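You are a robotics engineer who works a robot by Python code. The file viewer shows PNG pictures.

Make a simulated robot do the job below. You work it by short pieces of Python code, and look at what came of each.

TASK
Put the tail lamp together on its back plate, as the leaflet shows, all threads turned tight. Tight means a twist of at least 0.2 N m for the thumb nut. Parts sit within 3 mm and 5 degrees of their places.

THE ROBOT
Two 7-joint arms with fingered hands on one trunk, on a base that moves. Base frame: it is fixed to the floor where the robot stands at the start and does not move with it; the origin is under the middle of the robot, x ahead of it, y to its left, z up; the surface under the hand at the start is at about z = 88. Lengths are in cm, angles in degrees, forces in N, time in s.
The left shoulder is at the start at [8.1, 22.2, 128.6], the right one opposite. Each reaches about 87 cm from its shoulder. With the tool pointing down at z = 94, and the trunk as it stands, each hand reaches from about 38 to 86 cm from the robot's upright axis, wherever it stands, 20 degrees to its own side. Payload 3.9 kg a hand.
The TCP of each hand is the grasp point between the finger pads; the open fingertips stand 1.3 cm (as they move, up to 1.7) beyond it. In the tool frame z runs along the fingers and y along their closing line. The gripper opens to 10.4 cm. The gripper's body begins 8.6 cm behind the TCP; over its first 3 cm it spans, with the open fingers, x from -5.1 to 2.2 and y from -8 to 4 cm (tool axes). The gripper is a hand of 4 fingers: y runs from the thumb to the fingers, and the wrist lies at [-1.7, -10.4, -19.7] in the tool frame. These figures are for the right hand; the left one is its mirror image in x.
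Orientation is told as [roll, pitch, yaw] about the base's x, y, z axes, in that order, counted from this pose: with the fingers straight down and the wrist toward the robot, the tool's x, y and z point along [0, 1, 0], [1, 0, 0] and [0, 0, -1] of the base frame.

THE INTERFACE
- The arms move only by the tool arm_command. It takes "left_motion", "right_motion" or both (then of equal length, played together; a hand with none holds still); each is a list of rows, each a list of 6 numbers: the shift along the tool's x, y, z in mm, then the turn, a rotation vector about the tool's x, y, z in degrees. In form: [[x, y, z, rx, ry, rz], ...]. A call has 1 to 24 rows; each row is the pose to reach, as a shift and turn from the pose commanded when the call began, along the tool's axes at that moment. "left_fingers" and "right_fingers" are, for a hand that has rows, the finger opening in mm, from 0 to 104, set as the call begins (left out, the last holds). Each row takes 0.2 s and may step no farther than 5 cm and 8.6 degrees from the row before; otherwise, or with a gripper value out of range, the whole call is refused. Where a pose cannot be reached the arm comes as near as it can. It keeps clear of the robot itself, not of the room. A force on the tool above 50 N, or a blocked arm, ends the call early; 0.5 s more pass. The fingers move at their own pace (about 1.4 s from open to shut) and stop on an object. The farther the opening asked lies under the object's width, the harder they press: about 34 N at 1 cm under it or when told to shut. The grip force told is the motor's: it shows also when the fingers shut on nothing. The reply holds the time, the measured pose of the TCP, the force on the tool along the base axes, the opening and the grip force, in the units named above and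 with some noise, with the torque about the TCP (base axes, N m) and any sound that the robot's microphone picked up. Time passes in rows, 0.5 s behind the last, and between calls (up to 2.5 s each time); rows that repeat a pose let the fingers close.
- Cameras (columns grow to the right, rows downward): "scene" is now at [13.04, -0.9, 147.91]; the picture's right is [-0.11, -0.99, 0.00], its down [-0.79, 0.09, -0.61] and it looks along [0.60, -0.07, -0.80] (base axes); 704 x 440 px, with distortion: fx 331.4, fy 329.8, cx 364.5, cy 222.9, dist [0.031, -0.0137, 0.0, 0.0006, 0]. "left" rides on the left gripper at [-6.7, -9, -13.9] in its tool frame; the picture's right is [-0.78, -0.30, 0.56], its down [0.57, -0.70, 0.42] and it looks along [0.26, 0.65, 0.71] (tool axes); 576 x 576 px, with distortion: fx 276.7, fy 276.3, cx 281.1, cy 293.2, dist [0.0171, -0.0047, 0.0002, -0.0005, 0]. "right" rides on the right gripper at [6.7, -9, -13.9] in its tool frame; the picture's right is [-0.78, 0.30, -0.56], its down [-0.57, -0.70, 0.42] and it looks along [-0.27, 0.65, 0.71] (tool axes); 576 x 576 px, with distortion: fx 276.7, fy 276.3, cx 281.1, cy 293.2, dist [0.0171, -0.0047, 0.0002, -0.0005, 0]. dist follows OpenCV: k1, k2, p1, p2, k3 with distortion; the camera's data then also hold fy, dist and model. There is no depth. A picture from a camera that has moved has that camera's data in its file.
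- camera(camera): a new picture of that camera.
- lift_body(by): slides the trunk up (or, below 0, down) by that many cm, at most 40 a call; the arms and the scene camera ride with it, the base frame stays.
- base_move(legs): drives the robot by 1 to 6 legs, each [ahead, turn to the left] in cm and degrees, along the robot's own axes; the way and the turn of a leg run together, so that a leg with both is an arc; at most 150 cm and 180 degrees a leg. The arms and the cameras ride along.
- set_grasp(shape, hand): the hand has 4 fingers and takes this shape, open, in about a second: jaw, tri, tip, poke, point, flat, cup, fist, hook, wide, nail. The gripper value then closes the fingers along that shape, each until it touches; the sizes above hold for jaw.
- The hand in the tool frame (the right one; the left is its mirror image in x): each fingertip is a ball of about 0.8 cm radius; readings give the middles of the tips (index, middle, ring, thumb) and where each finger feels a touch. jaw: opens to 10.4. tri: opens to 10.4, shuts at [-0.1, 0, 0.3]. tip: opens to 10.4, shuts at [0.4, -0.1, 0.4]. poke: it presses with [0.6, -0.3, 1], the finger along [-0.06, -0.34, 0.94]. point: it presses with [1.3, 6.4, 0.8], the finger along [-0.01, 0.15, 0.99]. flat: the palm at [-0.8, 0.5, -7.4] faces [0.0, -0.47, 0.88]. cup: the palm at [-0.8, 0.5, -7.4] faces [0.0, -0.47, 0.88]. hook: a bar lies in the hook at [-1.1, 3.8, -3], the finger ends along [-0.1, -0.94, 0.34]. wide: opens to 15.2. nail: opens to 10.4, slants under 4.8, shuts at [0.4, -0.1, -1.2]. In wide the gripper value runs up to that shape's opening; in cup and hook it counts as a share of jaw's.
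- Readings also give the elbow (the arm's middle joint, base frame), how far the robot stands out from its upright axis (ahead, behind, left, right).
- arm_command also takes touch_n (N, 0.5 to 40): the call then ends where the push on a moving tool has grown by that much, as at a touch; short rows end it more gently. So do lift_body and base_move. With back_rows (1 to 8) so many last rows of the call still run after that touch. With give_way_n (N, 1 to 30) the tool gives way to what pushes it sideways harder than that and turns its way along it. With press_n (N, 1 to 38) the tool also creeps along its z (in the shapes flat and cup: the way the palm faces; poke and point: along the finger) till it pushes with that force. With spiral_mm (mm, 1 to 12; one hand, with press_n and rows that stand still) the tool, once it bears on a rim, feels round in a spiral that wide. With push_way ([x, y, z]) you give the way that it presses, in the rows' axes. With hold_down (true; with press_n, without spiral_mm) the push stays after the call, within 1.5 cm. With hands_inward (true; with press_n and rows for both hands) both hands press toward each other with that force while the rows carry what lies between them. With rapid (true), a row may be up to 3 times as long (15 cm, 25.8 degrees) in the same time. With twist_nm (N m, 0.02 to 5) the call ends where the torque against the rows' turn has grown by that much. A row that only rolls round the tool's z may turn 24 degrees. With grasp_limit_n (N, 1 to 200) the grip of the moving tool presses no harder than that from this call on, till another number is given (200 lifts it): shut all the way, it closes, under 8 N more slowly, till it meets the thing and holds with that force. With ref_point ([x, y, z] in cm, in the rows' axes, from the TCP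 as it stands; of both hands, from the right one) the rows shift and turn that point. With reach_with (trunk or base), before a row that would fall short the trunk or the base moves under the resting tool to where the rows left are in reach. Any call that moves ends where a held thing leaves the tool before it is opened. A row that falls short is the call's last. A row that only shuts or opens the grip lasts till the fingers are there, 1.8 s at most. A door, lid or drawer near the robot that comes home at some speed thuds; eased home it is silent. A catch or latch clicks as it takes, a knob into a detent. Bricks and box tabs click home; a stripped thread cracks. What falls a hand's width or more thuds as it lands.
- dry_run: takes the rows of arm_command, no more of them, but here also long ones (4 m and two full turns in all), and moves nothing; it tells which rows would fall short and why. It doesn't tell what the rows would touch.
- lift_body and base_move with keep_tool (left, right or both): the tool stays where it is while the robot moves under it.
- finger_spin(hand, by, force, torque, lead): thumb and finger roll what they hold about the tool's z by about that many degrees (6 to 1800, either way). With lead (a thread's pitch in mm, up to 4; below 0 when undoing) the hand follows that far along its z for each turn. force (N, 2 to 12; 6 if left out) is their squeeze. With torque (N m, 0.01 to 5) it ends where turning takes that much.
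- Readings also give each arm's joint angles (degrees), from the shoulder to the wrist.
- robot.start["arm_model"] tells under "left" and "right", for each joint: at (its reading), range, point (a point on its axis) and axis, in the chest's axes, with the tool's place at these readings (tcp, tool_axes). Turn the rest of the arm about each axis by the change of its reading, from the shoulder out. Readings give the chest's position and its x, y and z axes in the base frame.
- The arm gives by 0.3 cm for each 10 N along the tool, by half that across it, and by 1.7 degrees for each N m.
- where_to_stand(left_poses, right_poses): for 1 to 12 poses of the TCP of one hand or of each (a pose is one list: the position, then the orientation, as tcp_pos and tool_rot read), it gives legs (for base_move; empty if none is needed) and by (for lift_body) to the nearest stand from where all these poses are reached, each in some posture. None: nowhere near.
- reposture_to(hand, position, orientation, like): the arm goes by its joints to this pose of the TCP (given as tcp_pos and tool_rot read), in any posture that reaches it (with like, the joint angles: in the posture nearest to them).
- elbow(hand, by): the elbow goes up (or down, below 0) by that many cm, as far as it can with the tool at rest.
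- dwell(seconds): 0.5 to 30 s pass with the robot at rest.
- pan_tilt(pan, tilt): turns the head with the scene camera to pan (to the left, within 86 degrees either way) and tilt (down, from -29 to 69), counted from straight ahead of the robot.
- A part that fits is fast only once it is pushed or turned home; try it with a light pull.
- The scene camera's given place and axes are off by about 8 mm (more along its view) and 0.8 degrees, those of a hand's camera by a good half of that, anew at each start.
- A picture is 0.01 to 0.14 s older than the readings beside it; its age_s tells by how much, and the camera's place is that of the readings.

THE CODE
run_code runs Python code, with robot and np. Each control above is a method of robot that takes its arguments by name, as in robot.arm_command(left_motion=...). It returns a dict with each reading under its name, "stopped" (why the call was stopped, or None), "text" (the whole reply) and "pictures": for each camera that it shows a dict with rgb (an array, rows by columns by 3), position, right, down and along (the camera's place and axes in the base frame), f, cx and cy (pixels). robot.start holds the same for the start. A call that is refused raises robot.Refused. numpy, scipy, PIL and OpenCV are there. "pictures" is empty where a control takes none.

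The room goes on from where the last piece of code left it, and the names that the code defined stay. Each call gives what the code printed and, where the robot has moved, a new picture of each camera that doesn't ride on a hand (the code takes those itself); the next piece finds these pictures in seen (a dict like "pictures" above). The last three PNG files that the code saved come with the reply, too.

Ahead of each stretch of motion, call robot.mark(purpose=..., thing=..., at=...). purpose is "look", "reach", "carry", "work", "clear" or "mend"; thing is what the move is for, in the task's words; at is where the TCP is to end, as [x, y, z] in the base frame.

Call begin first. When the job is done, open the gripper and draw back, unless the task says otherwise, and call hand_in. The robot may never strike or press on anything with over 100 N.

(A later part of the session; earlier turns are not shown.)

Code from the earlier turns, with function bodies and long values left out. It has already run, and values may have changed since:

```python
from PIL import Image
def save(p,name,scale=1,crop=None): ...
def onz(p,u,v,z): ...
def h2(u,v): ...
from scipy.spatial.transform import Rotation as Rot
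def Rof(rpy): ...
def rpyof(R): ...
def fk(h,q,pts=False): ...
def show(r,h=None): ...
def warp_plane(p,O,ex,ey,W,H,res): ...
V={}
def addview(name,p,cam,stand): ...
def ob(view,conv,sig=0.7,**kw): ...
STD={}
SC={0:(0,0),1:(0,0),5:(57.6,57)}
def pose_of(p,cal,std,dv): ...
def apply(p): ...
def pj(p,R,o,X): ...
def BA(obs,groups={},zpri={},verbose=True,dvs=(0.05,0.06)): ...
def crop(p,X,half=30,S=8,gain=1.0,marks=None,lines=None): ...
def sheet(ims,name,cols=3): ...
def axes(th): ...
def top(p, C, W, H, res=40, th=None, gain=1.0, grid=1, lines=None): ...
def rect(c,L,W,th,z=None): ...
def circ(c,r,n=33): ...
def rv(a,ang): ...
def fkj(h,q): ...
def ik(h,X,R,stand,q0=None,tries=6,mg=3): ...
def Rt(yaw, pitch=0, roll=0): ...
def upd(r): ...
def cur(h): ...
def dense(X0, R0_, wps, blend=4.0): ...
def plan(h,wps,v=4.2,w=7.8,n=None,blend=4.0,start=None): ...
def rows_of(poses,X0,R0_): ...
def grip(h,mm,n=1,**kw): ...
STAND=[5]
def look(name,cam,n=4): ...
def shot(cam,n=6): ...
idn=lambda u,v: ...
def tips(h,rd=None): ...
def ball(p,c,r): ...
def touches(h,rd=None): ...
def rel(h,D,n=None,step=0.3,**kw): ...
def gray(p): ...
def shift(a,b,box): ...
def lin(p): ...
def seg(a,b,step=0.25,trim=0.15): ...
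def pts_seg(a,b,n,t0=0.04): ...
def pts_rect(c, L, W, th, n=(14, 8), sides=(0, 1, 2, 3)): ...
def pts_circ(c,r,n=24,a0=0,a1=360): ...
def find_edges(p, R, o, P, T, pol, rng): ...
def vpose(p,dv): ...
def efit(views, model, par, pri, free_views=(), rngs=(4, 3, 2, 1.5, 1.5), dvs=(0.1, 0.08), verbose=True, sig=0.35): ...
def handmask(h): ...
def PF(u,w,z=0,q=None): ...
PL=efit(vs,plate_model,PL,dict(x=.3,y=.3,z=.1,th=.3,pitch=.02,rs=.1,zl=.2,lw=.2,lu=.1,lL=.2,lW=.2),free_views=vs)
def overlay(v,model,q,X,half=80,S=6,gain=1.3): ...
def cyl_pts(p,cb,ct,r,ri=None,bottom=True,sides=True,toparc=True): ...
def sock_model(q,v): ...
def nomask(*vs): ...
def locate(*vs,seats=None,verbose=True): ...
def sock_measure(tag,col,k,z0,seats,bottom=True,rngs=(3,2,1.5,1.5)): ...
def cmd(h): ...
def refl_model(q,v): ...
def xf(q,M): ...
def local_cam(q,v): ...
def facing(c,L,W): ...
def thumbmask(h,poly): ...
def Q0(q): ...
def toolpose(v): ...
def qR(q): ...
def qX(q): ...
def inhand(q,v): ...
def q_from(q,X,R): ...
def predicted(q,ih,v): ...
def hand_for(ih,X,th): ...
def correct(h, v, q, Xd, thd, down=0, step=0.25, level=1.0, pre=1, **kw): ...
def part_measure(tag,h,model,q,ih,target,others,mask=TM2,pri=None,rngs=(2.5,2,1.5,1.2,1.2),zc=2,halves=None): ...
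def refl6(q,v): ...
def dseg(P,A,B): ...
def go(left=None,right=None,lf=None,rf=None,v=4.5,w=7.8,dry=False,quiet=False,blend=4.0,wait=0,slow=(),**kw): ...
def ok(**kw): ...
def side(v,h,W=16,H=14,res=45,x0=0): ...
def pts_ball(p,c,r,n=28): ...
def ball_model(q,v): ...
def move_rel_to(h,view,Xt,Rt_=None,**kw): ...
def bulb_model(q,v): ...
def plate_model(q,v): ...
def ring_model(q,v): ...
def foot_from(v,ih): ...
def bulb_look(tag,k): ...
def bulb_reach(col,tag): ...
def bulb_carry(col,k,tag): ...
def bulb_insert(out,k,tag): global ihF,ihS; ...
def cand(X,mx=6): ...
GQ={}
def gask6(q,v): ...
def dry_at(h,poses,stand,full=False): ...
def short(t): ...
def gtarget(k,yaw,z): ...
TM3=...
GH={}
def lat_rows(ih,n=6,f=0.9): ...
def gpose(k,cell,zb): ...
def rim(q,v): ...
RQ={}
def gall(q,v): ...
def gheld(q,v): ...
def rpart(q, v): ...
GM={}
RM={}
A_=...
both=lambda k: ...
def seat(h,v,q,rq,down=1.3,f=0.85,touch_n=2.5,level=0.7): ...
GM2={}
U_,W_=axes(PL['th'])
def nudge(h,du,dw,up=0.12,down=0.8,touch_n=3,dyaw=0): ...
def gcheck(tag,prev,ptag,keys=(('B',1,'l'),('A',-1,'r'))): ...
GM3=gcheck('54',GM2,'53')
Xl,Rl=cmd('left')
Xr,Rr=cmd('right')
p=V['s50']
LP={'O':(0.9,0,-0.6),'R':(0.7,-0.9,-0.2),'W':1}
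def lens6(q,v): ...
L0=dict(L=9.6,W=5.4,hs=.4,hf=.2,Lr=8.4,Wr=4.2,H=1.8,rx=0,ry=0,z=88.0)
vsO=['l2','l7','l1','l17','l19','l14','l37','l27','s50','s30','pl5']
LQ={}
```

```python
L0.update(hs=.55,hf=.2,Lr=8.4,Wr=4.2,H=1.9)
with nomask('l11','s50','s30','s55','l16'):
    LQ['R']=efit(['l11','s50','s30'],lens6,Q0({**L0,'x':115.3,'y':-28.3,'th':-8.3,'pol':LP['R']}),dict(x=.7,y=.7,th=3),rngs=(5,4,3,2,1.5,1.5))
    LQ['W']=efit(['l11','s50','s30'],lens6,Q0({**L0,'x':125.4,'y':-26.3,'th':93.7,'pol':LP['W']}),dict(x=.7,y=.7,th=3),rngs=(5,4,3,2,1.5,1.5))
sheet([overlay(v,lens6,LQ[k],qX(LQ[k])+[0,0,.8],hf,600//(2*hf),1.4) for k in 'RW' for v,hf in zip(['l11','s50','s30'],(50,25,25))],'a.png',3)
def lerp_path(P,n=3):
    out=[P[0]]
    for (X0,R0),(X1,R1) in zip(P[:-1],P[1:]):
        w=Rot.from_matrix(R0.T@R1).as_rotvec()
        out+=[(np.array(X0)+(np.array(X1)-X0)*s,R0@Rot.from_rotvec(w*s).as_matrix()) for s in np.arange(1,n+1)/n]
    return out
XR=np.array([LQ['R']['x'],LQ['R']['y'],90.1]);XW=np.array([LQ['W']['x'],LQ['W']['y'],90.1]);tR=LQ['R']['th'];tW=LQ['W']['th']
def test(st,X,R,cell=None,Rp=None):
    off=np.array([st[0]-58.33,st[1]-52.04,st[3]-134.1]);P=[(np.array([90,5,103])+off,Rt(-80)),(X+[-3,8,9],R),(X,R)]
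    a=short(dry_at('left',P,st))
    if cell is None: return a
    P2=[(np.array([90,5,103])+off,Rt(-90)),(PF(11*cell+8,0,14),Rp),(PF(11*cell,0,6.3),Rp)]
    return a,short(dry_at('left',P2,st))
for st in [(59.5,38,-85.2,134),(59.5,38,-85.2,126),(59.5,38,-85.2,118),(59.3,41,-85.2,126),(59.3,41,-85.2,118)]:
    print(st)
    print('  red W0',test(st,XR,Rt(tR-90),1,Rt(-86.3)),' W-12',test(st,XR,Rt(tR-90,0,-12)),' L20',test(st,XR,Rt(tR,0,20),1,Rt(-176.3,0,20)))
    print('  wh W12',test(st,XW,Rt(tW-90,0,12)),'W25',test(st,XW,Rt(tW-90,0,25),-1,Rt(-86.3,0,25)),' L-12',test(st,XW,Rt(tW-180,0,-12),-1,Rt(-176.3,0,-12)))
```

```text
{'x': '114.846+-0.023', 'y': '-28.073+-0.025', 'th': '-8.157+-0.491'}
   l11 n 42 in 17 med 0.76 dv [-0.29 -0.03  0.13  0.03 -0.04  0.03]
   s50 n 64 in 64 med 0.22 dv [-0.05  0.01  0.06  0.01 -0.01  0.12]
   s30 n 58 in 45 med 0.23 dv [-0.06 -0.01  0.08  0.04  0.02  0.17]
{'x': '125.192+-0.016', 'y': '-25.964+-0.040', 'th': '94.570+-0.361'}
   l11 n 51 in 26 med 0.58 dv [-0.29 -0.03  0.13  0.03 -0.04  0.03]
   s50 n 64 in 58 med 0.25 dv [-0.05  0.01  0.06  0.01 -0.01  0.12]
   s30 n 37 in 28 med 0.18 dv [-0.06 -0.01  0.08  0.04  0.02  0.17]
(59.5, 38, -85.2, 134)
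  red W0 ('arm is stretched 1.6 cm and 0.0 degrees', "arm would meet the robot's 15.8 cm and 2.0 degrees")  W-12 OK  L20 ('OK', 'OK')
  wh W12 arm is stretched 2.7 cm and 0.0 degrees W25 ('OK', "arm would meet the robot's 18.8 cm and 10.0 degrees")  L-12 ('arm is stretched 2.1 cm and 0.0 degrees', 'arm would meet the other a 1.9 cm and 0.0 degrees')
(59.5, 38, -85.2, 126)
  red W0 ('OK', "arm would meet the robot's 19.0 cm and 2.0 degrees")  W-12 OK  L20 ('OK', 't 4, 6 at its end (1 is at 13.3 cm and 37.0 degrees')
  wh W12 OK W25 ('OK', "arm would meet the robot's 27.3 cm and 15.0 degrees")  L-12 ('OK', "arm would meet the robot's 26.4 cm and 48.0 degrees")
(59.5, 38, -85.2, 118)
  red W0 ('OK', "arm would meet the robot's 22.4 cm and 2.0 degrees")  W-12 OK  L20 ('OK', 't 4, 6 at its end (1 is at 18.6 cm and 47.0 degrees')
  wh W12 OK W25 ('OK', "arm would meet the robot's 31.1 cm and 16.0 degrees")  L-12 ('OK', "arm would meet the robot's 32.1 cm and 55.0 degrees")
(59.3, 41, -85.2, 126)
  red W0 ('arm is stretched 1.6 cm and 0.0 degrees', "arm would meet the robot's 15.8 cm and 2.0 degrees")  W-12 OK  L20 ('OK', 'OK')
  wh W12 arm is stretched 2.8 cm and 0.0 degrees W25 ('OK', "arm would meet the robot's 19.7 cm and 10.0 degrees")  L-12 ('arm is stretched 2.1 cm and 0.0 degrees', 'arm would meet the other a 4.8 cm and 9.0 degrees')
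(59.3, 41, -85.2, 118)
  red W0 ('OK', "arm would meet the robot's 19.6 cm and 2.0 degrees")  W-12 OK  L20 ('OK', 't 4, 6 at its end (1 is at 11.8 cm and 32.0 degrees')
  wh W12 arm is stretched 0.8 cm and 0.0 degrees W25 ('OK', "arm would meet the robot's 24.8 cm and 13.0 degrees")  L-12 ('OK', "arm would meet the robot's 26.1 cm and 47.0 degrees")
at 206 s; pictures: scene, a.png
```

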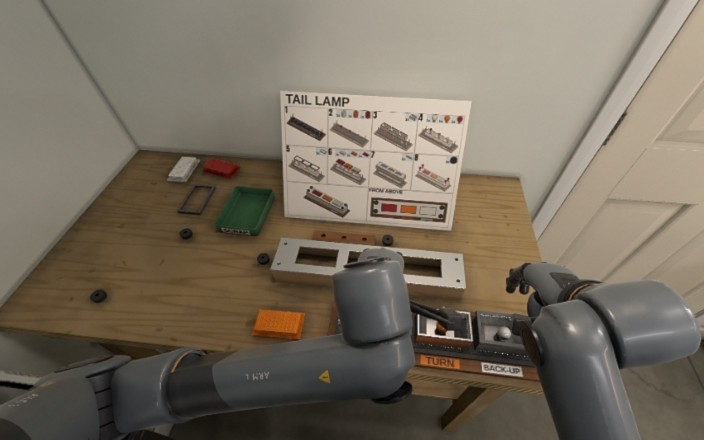

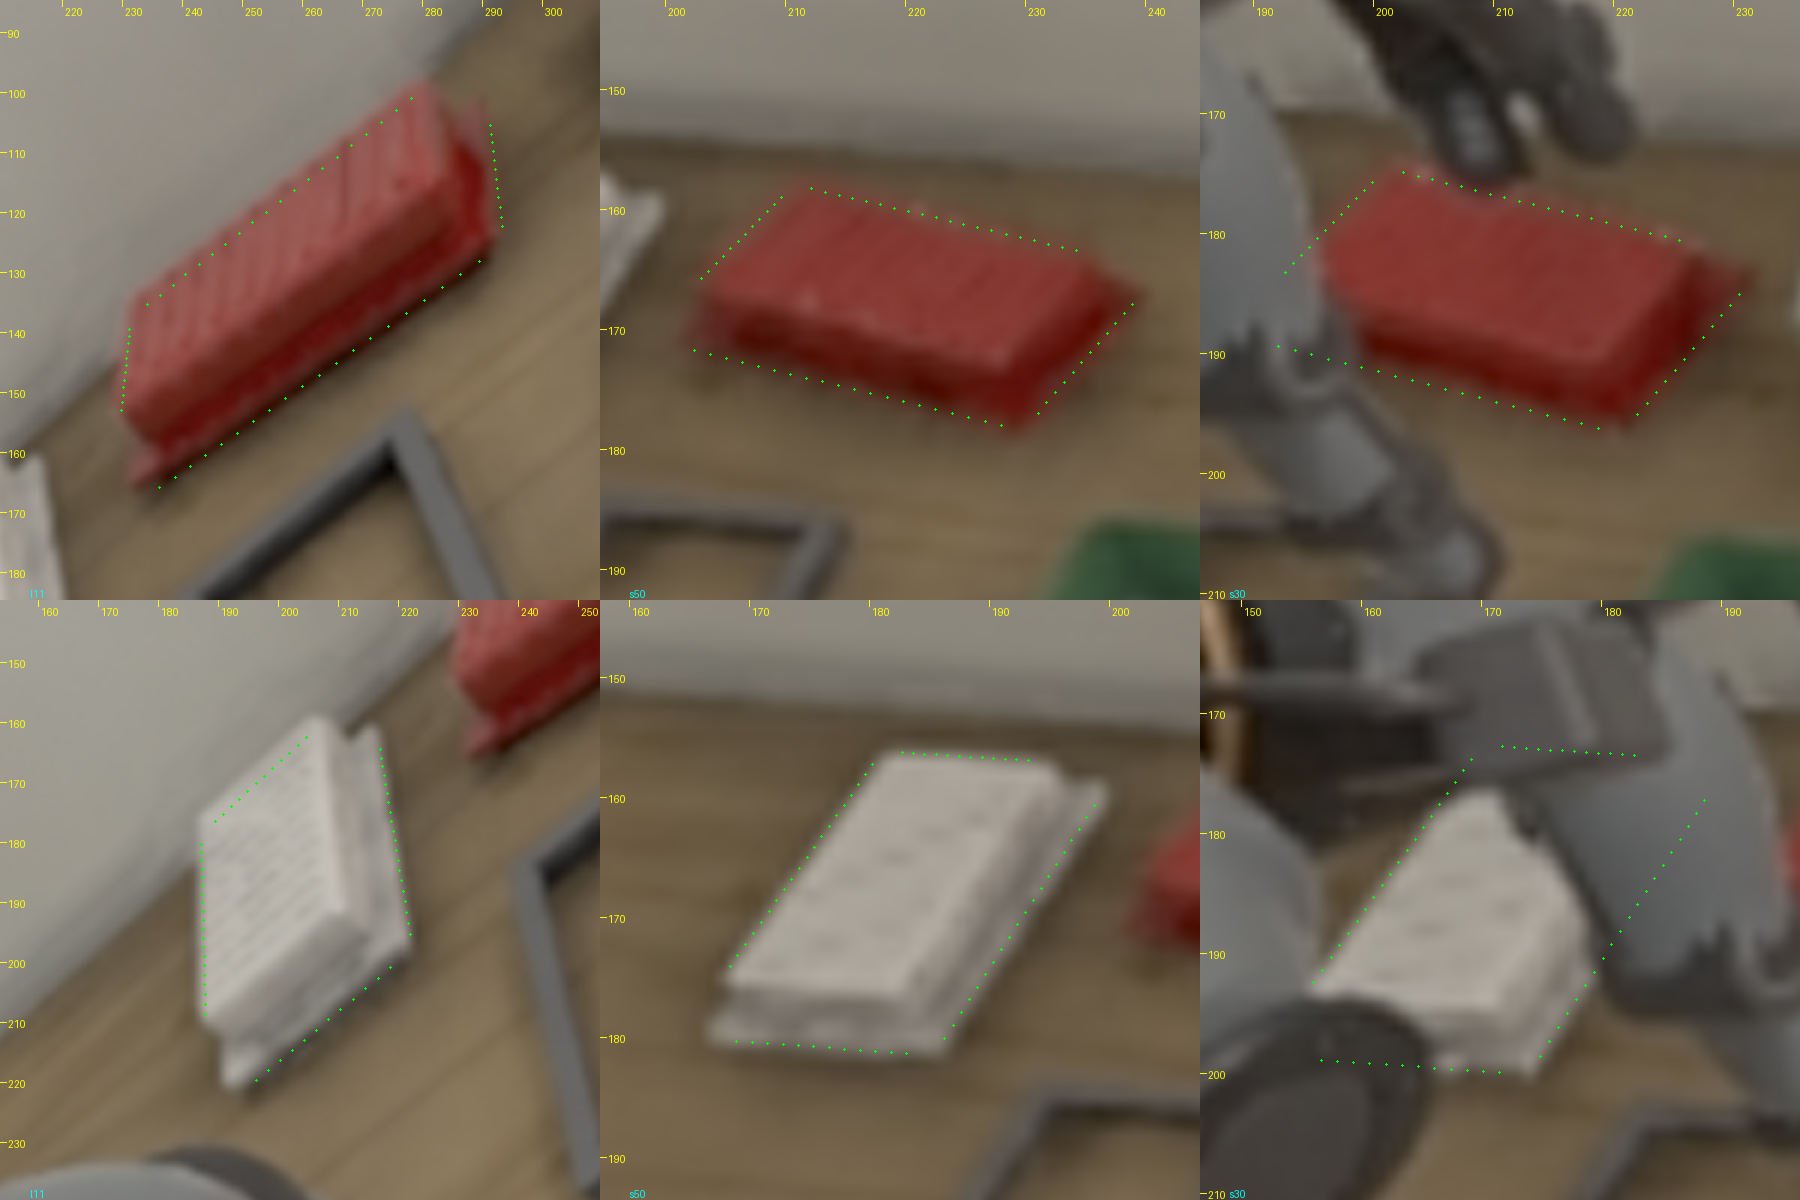

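```python
TC=gtarget('C',GQ['C']['th']-90,90.2)
robot.mark(purpose='reach',thing='gasket',at=TC[0].round(1).tolist())
r=upd(robot.base_move(legs=[[7,0]]));show(r)
STAND[0]=8;SC[8]=tuple(r['robot x, y, heading'][:2])
print(STD)
look('s56','scene',6);look('l56','left',4);V['l56']['mask']=thumbmask('left',TM3)
Xl,Rl=cur('left');Xr,Rr=cur('right')
wl=[(Xl+[22,-1,1],Rt(-50),10),(TC[0]+[-3,5,10],Rt(-5),6),(TC[0]+[0,0,3],TC[1],2),TC]
PARK=(np.array([23,5,105.]),Rt(-42))
wr=[PARK]
print(ok(left=wl+[(TC[0]-[0,0,1.2],TC[1])],right=wr))
```

```text
{'clock': 207.0, 'stopped': None, 'robot x, y, heading': [59.03, 44.82, -85.2], 'chest position': [59.07, 44.55, 134.12]}
left pos [ 62.45   3.9  101.91] rot [  0.5   1.1 -86.8] F [-0.2  0.6  0.2] T [ 0.01 -0.01 -0.05] gap 6.65 grip 0.0 q [  23.2   28.5  -64.8  129.3   -2.  -100.1   72.5]
right pos [ 40.5    2.44 102.22] rot [ -0.8   1.  -86.8] F [ 0.8 -1.2  0. ] T [ 0.02  0.01 -0.01] gap 6.57 grip 0.0 q [-18.9  12.8 -18.9 141.8  -5.9 -86.1  18.5]
  > stops so far: 1
{0: array([ 0.07,  0.08, -0.01]), 1: array([ 0.18,  0.09, -0.04])}
17 rows: every row is in reach
left fingertips at the last pose, as now bent (base frame): [[120.0, -16.7, 88.6], [119.9, -14.5, 88.6], [115.0, -12.9, 94.4], [111.6, -16.1, 88.7]]
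right fingertips at the last pose, as now bent (base frame): [[26.8, 3.1, 104.6], [25.3, 1.4, 104.6], [20.5, 3.2, 110.4], [19.9, 7.8, 104.7]]
True
at 207 s; pictures: scene
```

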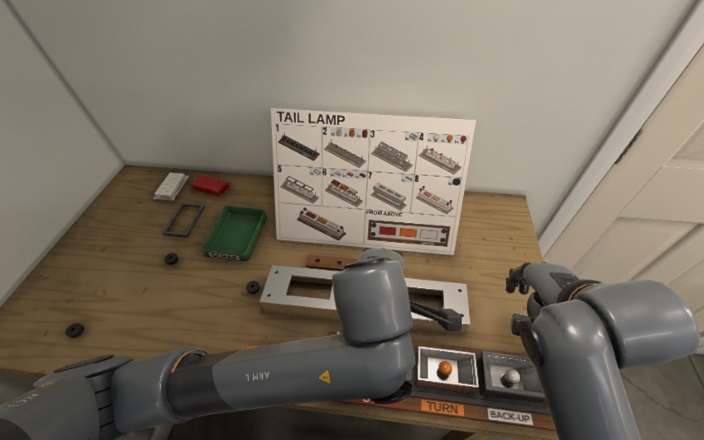

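```python
locate('s56','l56',seats=[])
r=go(left=wl,right=wr,slow=['left'])
look('l57','left',6);look('r57','right',6);look('s57','scene',6)
v='l57';V[v]['mask']=thumbmask('left',TM3);V['r57']['mask']=thumbmask('right',TM3)
q=efit([v],gask6,Q0(GQ['C']|dict(L=10.22,W=6.02,H=.8,t=.6,inb=0,z=88.03)),dict(x=.5,y=.5,th=2,z=.1),rngs=(6,4,3,2,1.5,1.5))
ih=inhand(q,v);GH['C']=(q,ih);print('in tool',ih[0],Rot.from_matrix(ih[1]).as_euler('zyx',degrees=True),'tcp(view)',toolpose(v)[0])
sheet([overlay(v,gask6,q,qX(q),90,5,1.6)]+[Image.fromarray(np.asarray(V[v]['rgb']).astype(np.uint8)).resize((900,900),Image.BICUBIC) for v in ('l57','r57')],'a.png',2)
```

```text
{}
   s56 n 103 in 83 med 0.19 dv [-0.07  0.02  0.06  0.01 -0.02  0.1 ]
   l56 n 44 in 43 med 0.17 dv [ 0.04  0.06 -0.13 -0.06  0.01 -0.02]
{'clock': 211.3, 'stopped': None, 'robot x, y, heading': [59.03, 44.84, -85.2], 'chest position': [59.12, 44.99, 134.13]}
left pos [115.93 -15.86  90.26] rot [0.  0.2 3.6] F [-0.6  0.1  0. ] T [0.   0.01 0.  ] gap 6.66 grip 0.2 q [ 46.7  30.4 -31.4  28.3  12.3 -71.9  98.1]
right pos [ 23.18   5.11 104.89] rot [  0.    0.1 -42.2] F [ 0.4 -0.7  0.1] T [-0.01  0.01  0.  ] gap 6.57 grip 0.1 q [-16.2  25.5  31.4 132.7  66.5 -99.1 -39.9]
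  > left joints allow a turn about the tool's z of: [100.0, 0.0]
  > right joints allow a turn about the tool's z of: [80.0, -180.0]
  > stops so far: 1
20 rows; off by {'left': array([0.05, 0.01, 0.06]), 'right': array([ 0.18,  0.11, -0.11])} elbows [93.67, 16.47, 119.43] [22.85, 41.11, 109.15]
{'x': '115.341+-0.029', 'y': '-15.839+-0.015', 'th': '93.505+-0.263', 'z': '88.022+-0.042'}
   l57 n 47 in 41 med 0.22 dv None
in tool [ 0.09 -0.42  2.2 ] [ -0.02   0.13 179.85] tcp(view) [115.78 -15.91  90.23]
at 211 s; pictures: scene, a.png
```

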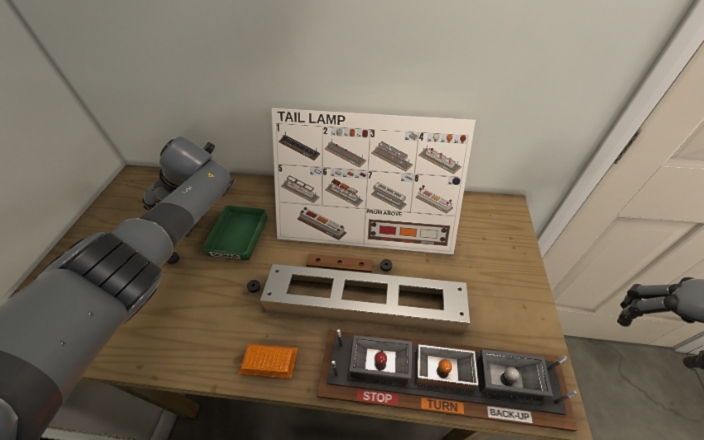

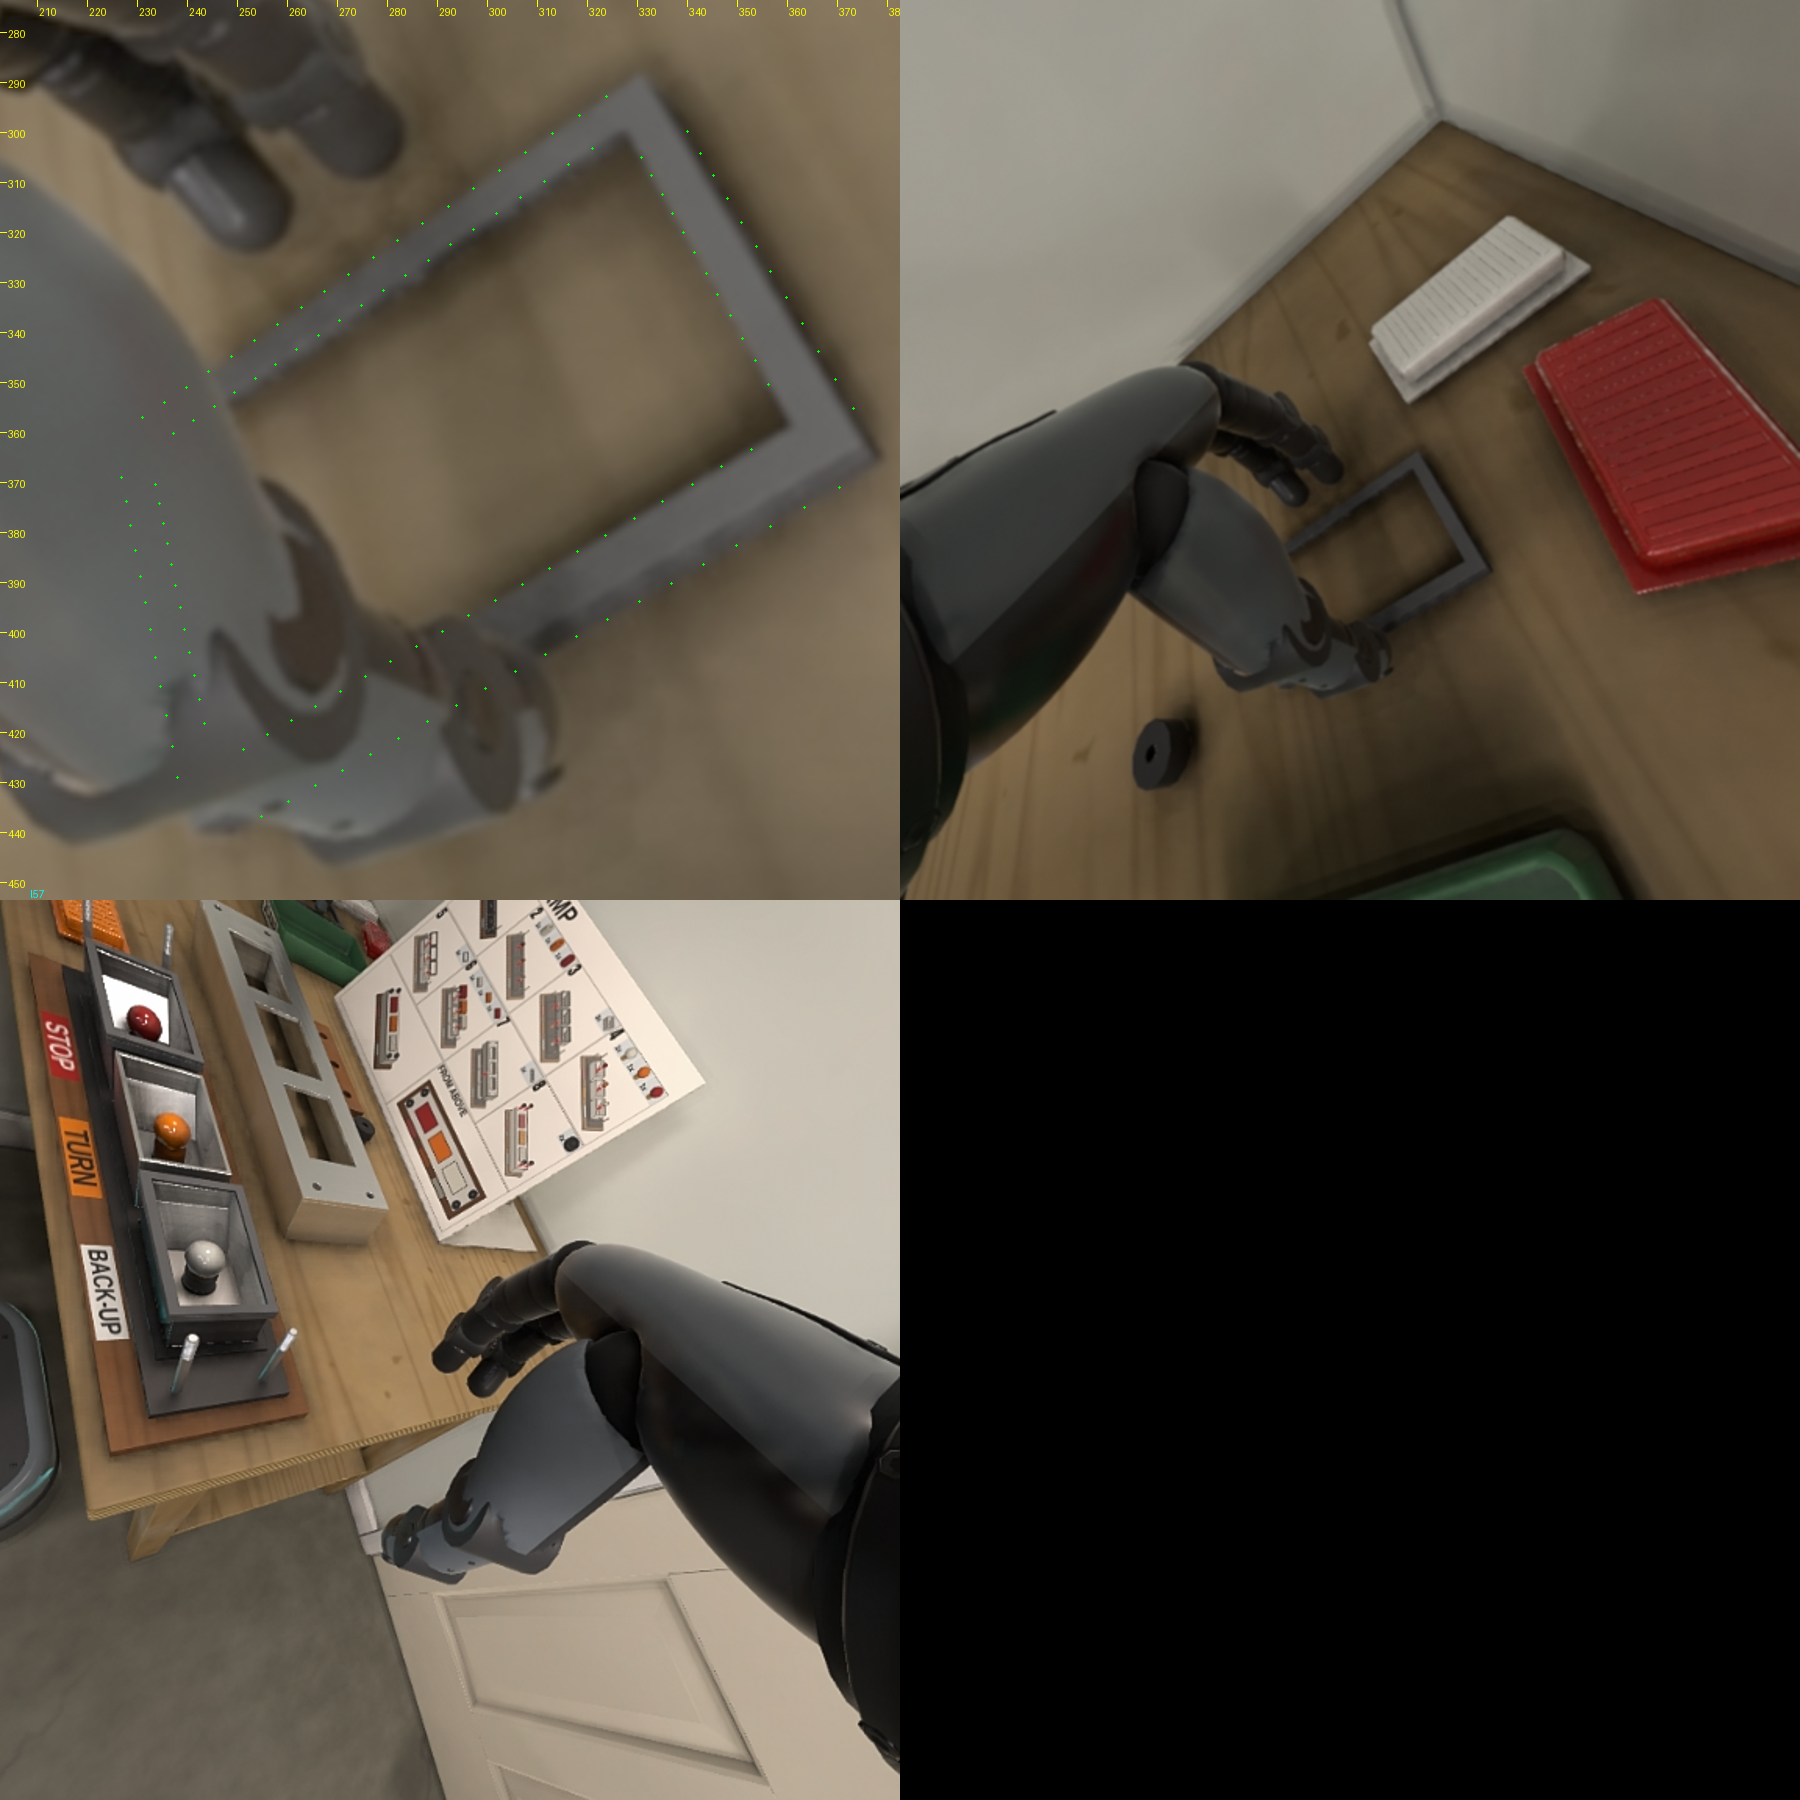

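```python
d=np.array([ih[0][0]*0.5,ih[0][1]*0.85])*10
rows=[[d[0]*s,d[1]*s,z,0,0,0] for s,z in ((.7,1),(1,3),(1,5),(1,6),(1,6),(1,6))]
r=upd(robot.arm_command(left_motion=rows,press_n=2));show(r,'left')
if 'left_touch' in r['text'] or r['left_tcp_pos'][2]<89.4:
    r=upd(robot.arm_command(left_motion=[[0]*6]*3,left_fingers=0,grasp_limit_n=5,press_n=2));show(r,'left')
look('l58','left',6);v='l58';V[v]['mask']=thumbmask('left',TM3)
q=efit([v],gask6,Q0(GH['C'][0]),dict(x=.4,y=.4,th=2,z=.15,rx=1,ry=1),rngs=(5,3,2,1.5,1.5))
ih=inhand(q,v);GH['C']=(q,ih);print('in tool',ih[0],Rot.from_matrix(ih[1]).as_euler('zyx',degrees=True),'tcp(view)',toolpose(v)[0])
for k in 'RW':
    LQ[k]=efit(['l57','l58'],lens6,Q0(LQ[k]),dict(x=.7,y=.7,th=3),rngs=(8,6,4,3,2,1.5,1.5))
sheet([overlay(v,gask6,q,qX(q),90,5,1.6),overlay(v,lens6,LQ['R'],qX(LQ['R']),112,4,1.6),overlay(v,lens6,LQ['W'],qX(LQ['W']),90,5,1.6)],'a.png',2)
```

```text
{'clock': 212.9, 'stopped': None, 'robot x, y, heading': [59.03, 44.84, -85.2], 'chest position': [59.08, 45.02, 134.13]}
left pos [115.5  -15.81  89.16] rot [0.  0.1 3.6] F [-0.1  0.1  2.6] T [-0.02 -0.07 -0.02] gap 6.65 grip 0.1 q [ 48.1  28.7 -32.8  24.   12.6 -69.6  98.8]
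  > left_mean force: [0.1, -0.02, 1.14]
  > left_touch: [-, [1.05, 4.12, 1.37], -, -]
  > right_mean force: [0.27, -0.05, -0.14]
  > left joints allow a turn about the tool's z of: [100.0, 0.0]
  > stops so far: 1
{'clock': 214.4, 'stopped': None, 'robot x, y, heading': [59.03, 44.84, -85.2], 'chest position': [59.11, 44.99, 134.12]}
left pos [115.46 -15.84  89.18] rot [0.1 0.1 3.6] F [-0.6  0.1  0.9] T [0.02 0.04 0.01] gap 5.78 grip 5.3 q [ 47.9  28.8 -32.7  24.5  12.5 -69.8  98.8]
  > left_mean force: [-0.74, 0.35, 2.51]
  > left_touch: [[-1.03, 3.09, 0.38], [1.1, 3.26, 0.67], -, [0.03, -2.87, 0.42]]
  > right_mean force: [-0.07, 0.07, -0.22]
  > left joints allow a turn about the tool's z of: [100.0, 0.0]
  > stops so far: 1
{'x': '115.271+-0.068', 'y': '-15.807+-0.030', 'th': '94.072+-0.533', 'z': '87.992+-0.101', 'rx': '-0.443+-0.714', 'ry': '0.080+-0.805'}
   l58 n 24 in 19 med 0.17 dv None
in tool [ 0.1  -0.1   1.23] [   0.55    0.49 -179.93] tcp(view) [115.38 -15.9   89.23]
{'x': '114.282+-0.007', 'y': '-28.074+-0.006', 'th': '-10.030+-0.117'}
   l57 n 40 in 26 med 0.37 dv None
   l58 n 40 in 26 med 0.41 dv None
{'x': '124.594+-0.012', 'y': '-25.839+-0.007', 'th': '94.382+-0.216'}
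   l57 n 64 in 36 med 0.53 dv None
   l58 n 64 in 44 med 0.37 dv None
at 214 s; pictures: scene, a.png
```

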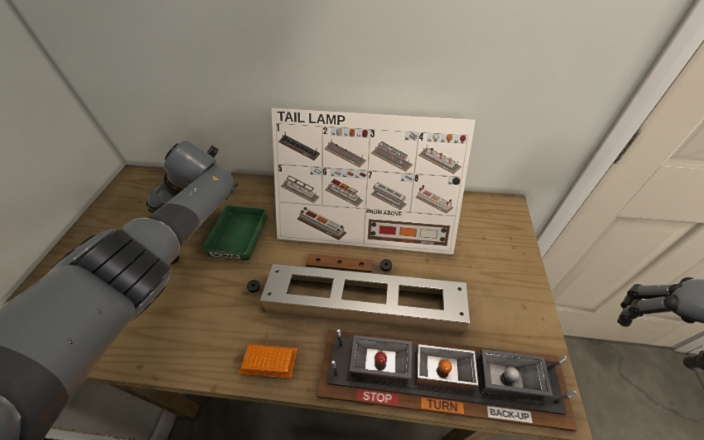

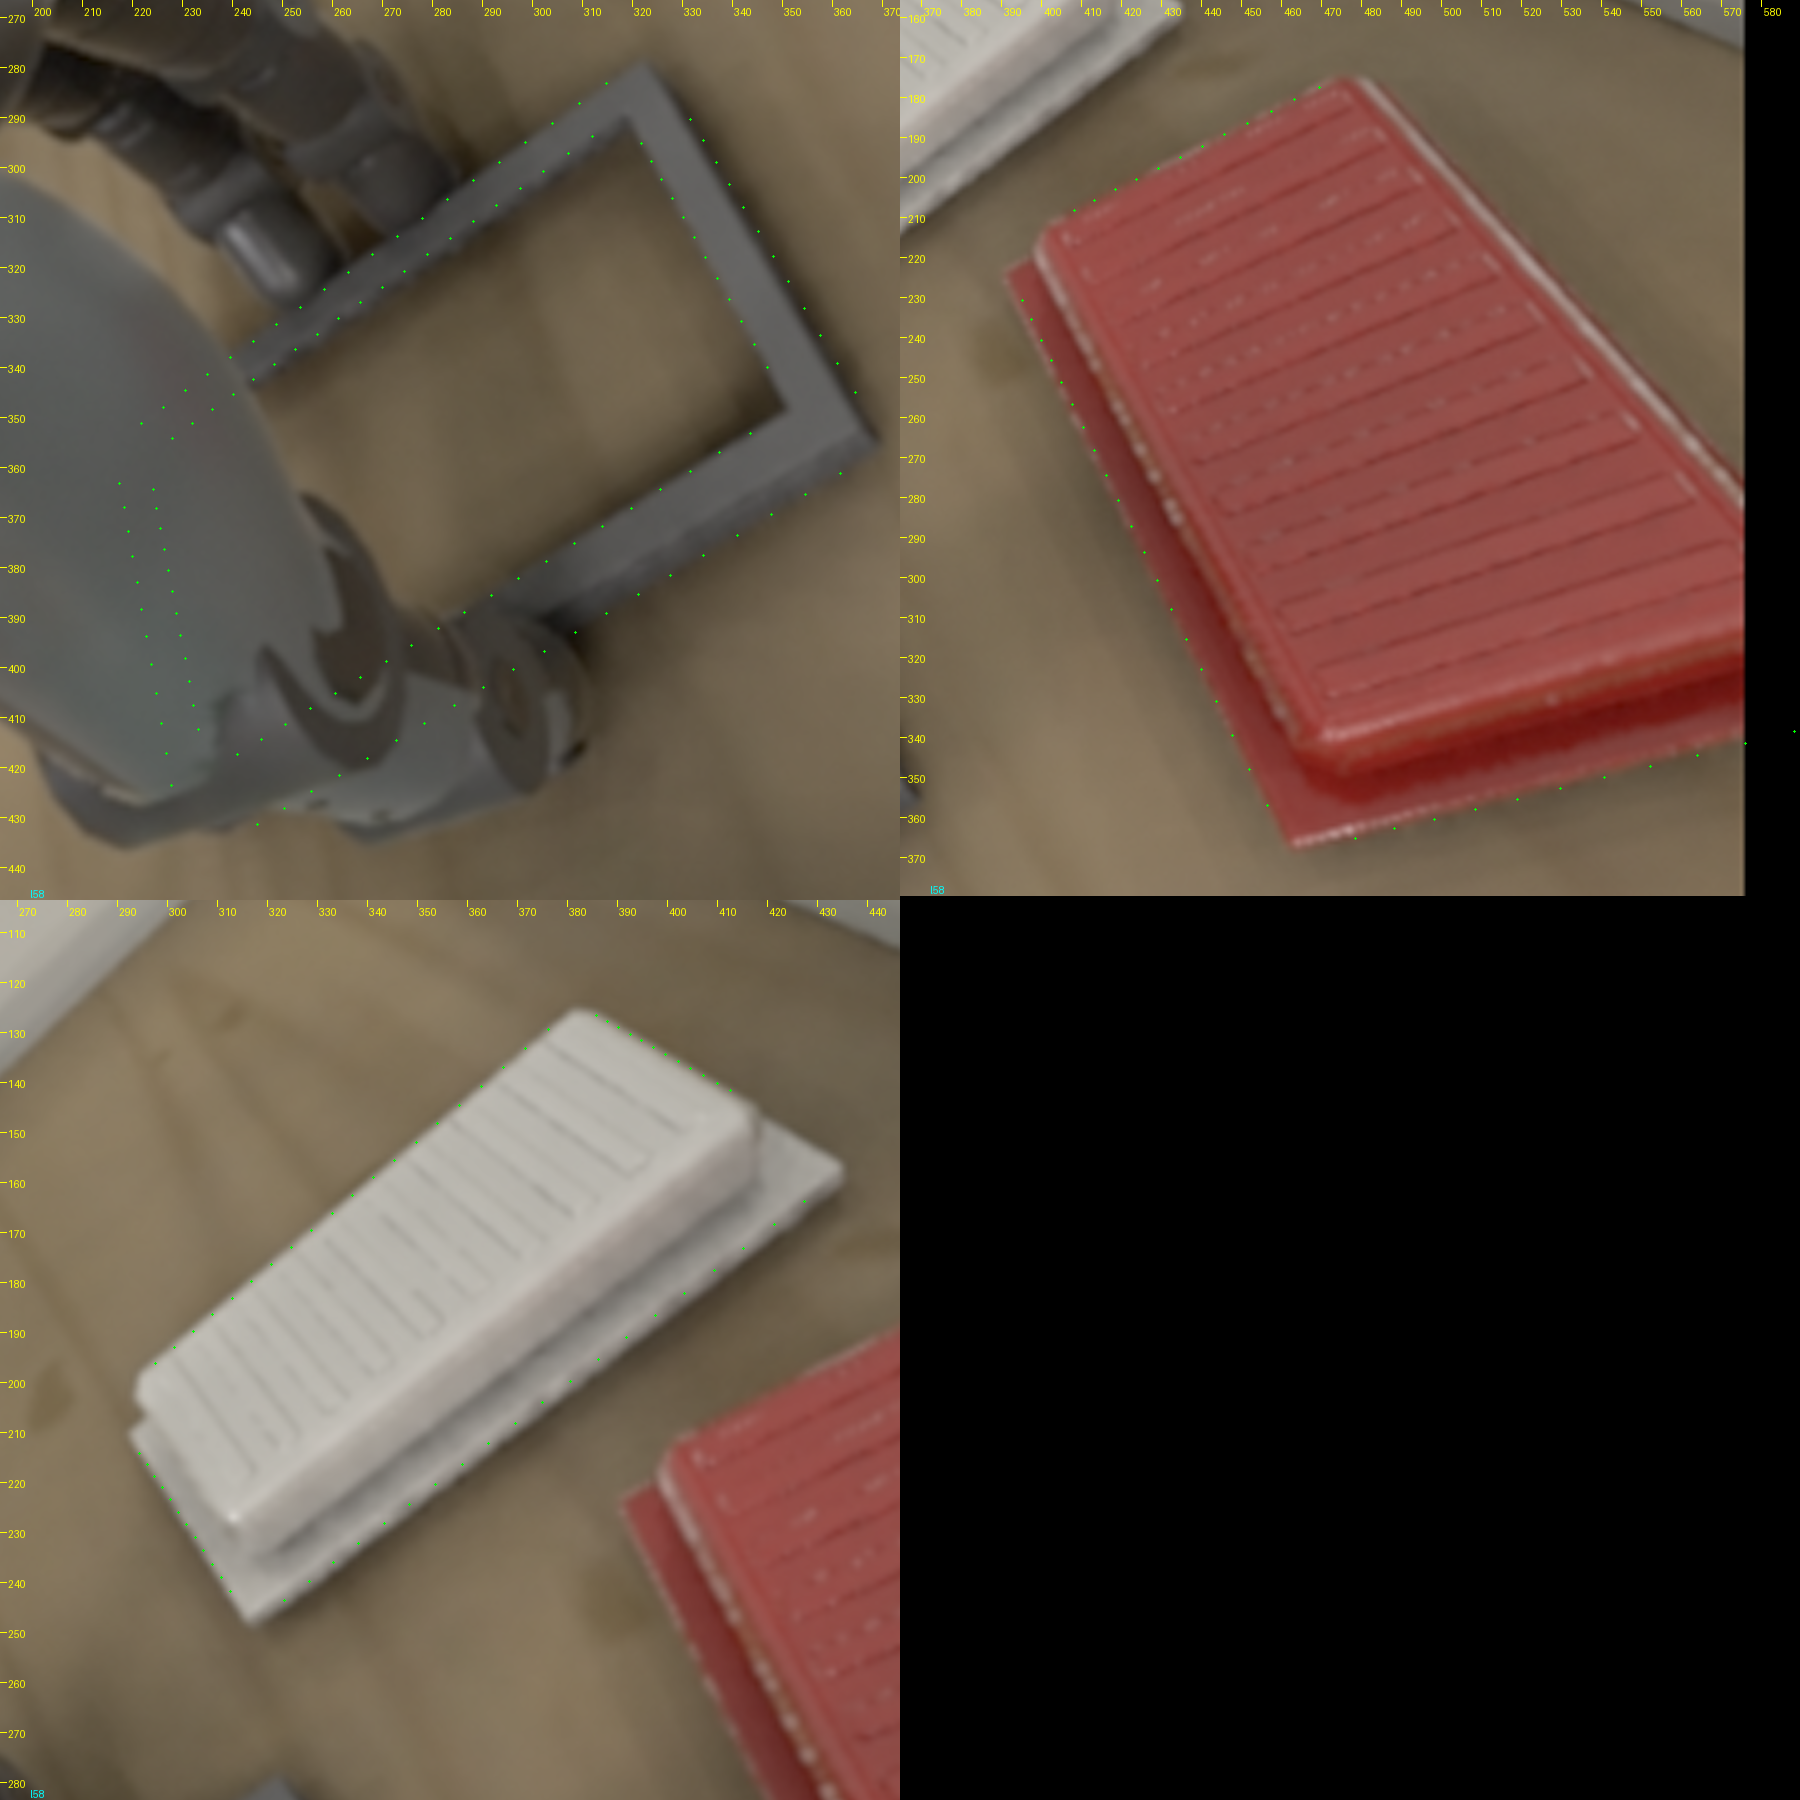

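```python
RQ[0]=efit(['l52','r52','l55','r55','l54','r54'],rim,Q0(RQ[0]),dict(x=.2,y=.2,th=1,z=.05,L=.03,W=.03),rngs=(2,1.5,1.2))
Xl,Rl=cur('left');ih=GH['C'][1]
Xc=np.array([RQ[0]['x'],RQ[0]['y'],94.57+0.4]);R=Rt(-90+RQ[0]['th']-0.45);HL=(Xc-R@np.array([ih[0][0],-0.04,1.27]),R)
wl=[(Xl+[0,0,3],Rl,1),(Xl+[-5,9,11.5],Rt(-12),6),((85,5,101.5),Rt(-50),10),(HL[0]+[7,-1,4.7],Rt(-80),4),(HL[0]+[0,0,2.3],HL[1],1.5),HL]
if ok(left=wl+[(HL[0]-[0,0,1.2],HL[1])]):
    robot.mark(purpose='carry',thing='gasket',at=(HL[0]-[0,0,.9]).round(1).tolist())
    r=go(left=wl,v=4.3,slow=['left'])
    look('l59','left',8);look('r59','right',8);look('s59','scene',8)
    sheet([Image.fromarray(np.asarray(V[v]['rgb']).astype(np.uint8)).resize((900,900),Image.BICUBIC) for v in ('l59','r59')],'a.png',2)
```

```text
{'x': '50.752+-0.002', 'y': '10.710+-0.005', 'th': '3.542+-0.043', 'z': '90.059+-0.009', 'L': '9.593+-0.007', 'W': '5.423+-0.005'}
   l52 n 126 in 112 med 0.18 dv [-0.14  0.08 -0.02 -0.05 -0.05 -0.04]
   r52 n 126 in 96 med 0.29 dv [-0.   -0.04 -0.04  0.03 -0.01 -0.  ]
   l55 n 125 in 115 med 0.17 dv [-0.06  0.02 -0.03 -0.02 -0.02 -0.02]
   r55 n 125 in 103 med 0.31 dv [ 0.    0.04 -0.07 -0.01 -0.01 -0.01]
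   l54 n 128 in 110 med 0.22 dv [-0.06 -0.01  0.02 -0.02 -0.03 -0.05]
   r54 n 115 in 85 med 0.21 dv [-0.07  0.08 -0.23 -0.   -0.04 -0.03]
20 rows: every row is in reach
left fingertips at the last pose, as now bent (base frame): [[49.9, 6.9, 94.7], [52.0, 7.0, 94.7], [53.6, 11.5, 101.1], [50.5, 14.3, 94.8]]
{'clock': 219.5, 'stopped': None, 'robot x, y, heading': [59.03, 44.84, -85.2], 'chest position': [58.96, 44.93, 134.13]}
left pos [50.62 10.72 96.33] rot [ -0.3  -0.1 -87.1] F [ 0.  -0.2 -0.1] T [ 0.01 -0.01  0.  ] gap 5.58 grip 5.6 q [  19.8   10.3  -80.4  112.2  -16.8 -100.1   81.5]
  > left_touch: [[-1.05, 3.09, 0.39], [1.19, 3.01, 0.51], -, [0.04, -2.89, 0.64]]
  > left joints allow a turn about the tool's z of: [290.0, -30.0]
  > stops so far: 1
24 rows; off by {'left': array([-0.04,  0.06,  0.09])} elbows [84.39, 29.25, 107.37] [23.65, 41.25, 108.74]
at 220 s; pictures: scene, a.png
```

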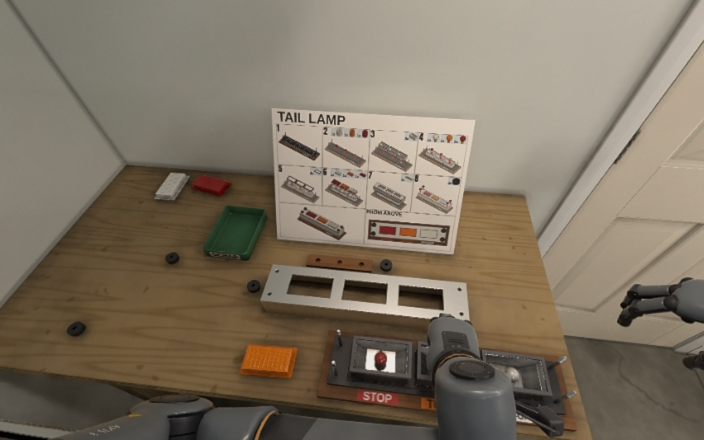

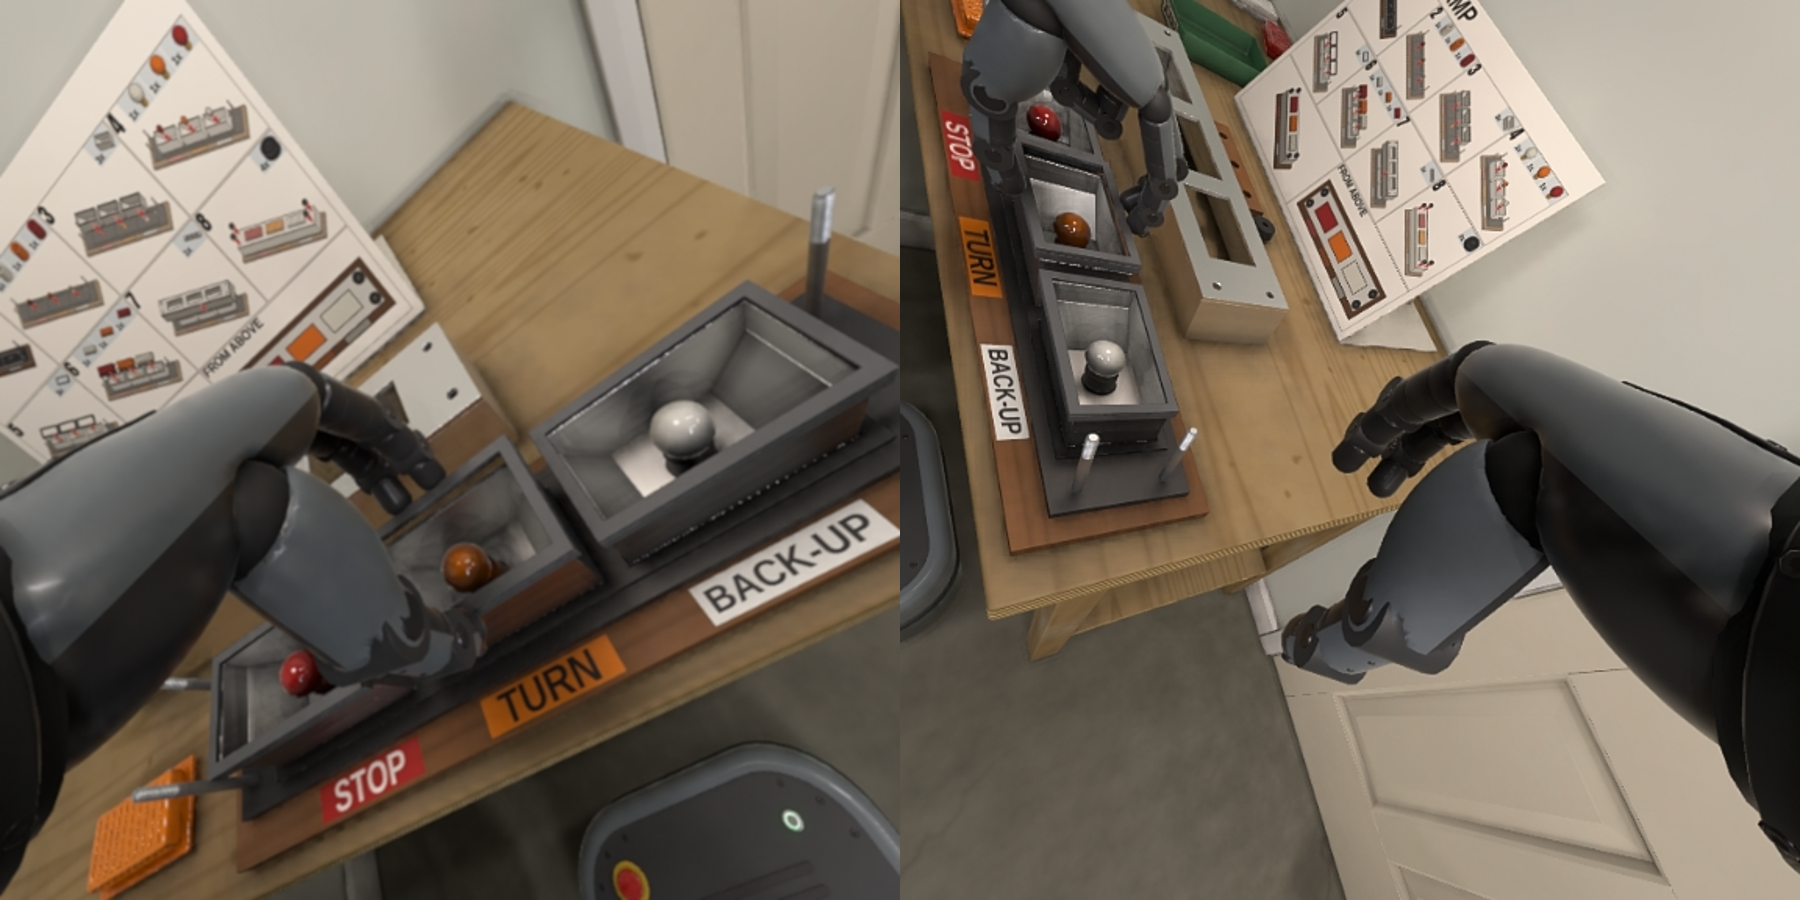

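```python
def masks(tag):
    for v,h in (('l'+tag,'left'),('r'+tag,'right')):
        if v in V: V[v]['mask']=thumbmask(h,TM3)
masks('59');locate('l59','r59','r57',seats=[])
# seated gaskets, for reference
GS={}
for k,c in (('A',-1),('B',1)):
    GS[c]=efit(['l55','r55','r57']+(['l59','r59'] if k=='A' else []),gheld,Q0({**GM3[k],'rx':0,'ry':0}),dict(x=.2,y=.2,z=.1,th=1),rngs=(2,1.5,1.2))
    print(c,'seated gasket vs cell',A_@(qX(GS[c])-PF(11*c,0,0)),GS[c]['z'])
q=predicted({**GM3['B']},GH['C'][1],'l59')
GM['C']=efit(['l59','r59'],gheld,q,dict(x=.2,y=.2,z=.15,th=1,rx=1,ry=1),rngs=(2.5,2,1.5,1.2,1.2))
RM['C']=efit(['l59'],rpart,Q0({**RQ[0],'s':-1,'own':'l'}),dict(x=.04,y=.04,th=.1,z=.01),rngs=(2,1.5,1.2))
print('gasket vs cell',A_@(qX(GM['C'])-PF(0,0,0)),'refl',A_@(qX(RM['C'])-PF(0,0,0)),A_@(qX(RQ[0])-PF(0,0,0)),'gap',GM['C']['z']-RM['C']['z']-4.55)
sheet([overlay('l59',both('C'),0,(315,345),75,6,2),overlay('r59',gheld,GM['C'],qX(GM['C']),56,8,2)],'a.png',2)
```

```text
{}
   l59 n 125 in 119 med 0.10 dv [-0.02 -0.03 -0.   -0.05 -0.05 -0.1 ]
   r59 n 125 in 105 med 0.17 dv [-0.03 -0.06 -0.05  0.   -0.02  0.01]
   r57 n 125 in 107 med 0.17 dv [-0.04 -0.05 -0.05 -0.   -0.01  0.01]
{'x': '39.786+-0.003', 'y': '9.917+-0.003', 'z': '94.045+-0.005', 'th': '3.168+-0.050'}
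   l55 n 61 in 61 med 0.24 dv [-0.06  0.02 -0.03 -0.02 -0.02 -0.02]
   r55 n 189 in 154 med 0.35 dv [ 0.    0.04 -0.07 -0.01 -0.01 -0.01]
   r57 n 204 in 188 med 0.16 dv [-0.04 -0.05 -0.05 -0.   -0.01  0.01]
   l59 n 181 in 154 med 0.28 dv [-0.02 -0.03 -0.   -0.05 -0.05 -0.1 ]
   r59 n 210 in 199 med 0.17 dv [-0.03 -0.06 -0.05  0.   -0.02  0.01]
-1 seated gasket vs cell [-0.03 -0.01] 94.04467416598084
{'x': '61.745+-0.008', 'y': '11.409+-0.005', 'z': '94.026+-0.010', 'th': '3.694+-0.085'}
   l55 n 173 in 146 med 0.29 dv [-0.06  0.02 -0.03 -0.02 -0.02 -0.02]
   r55 n 59 in 57 med 0.21 dv [ 0.    0.04 -0.07 -0.01 -0.01 -0.01]
   r57 n 181 in 166 med 0.17 dv [-0.04 -0.05 -0.05 -0.   -0.01  0.01]
1 seated gasket vs cell [-0.02  0.06] 94.02572599557725
{'x': '50.837+-0.009', 'y': '10.706+-0.008', 'z': '94.891+-0.013', 'th': '4.012+-0.111', 'rx': '-0.431+-0.210', 'ry': '0.050+-0.119'}
   l59 n 95 in 73 med 0.22 dv [-0.02 -0.03 -0.   -0.05 -0.05 -0.1 ]
   r59 n 181 in 131 med 0.25 dv [-0.03 -0.06 -0.05  0.   -0.02  0.01]
{'x': '50.723+-0.015', 'y': '10.722+-0.017', 'th': '3.554+-0.097', 'z': '90.058+-0.010'}
   l59 n 21 in 18 med 0.13 dv [-0.02 -0.03 -0.   -0.05 -0.05 -0.1 ]
gasket vs cell [0.05 0.06] refl [-0.06  0.09] [-0.04  0.07] gap 0.28257453725607906
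at 220 s; pictures: a.png
```

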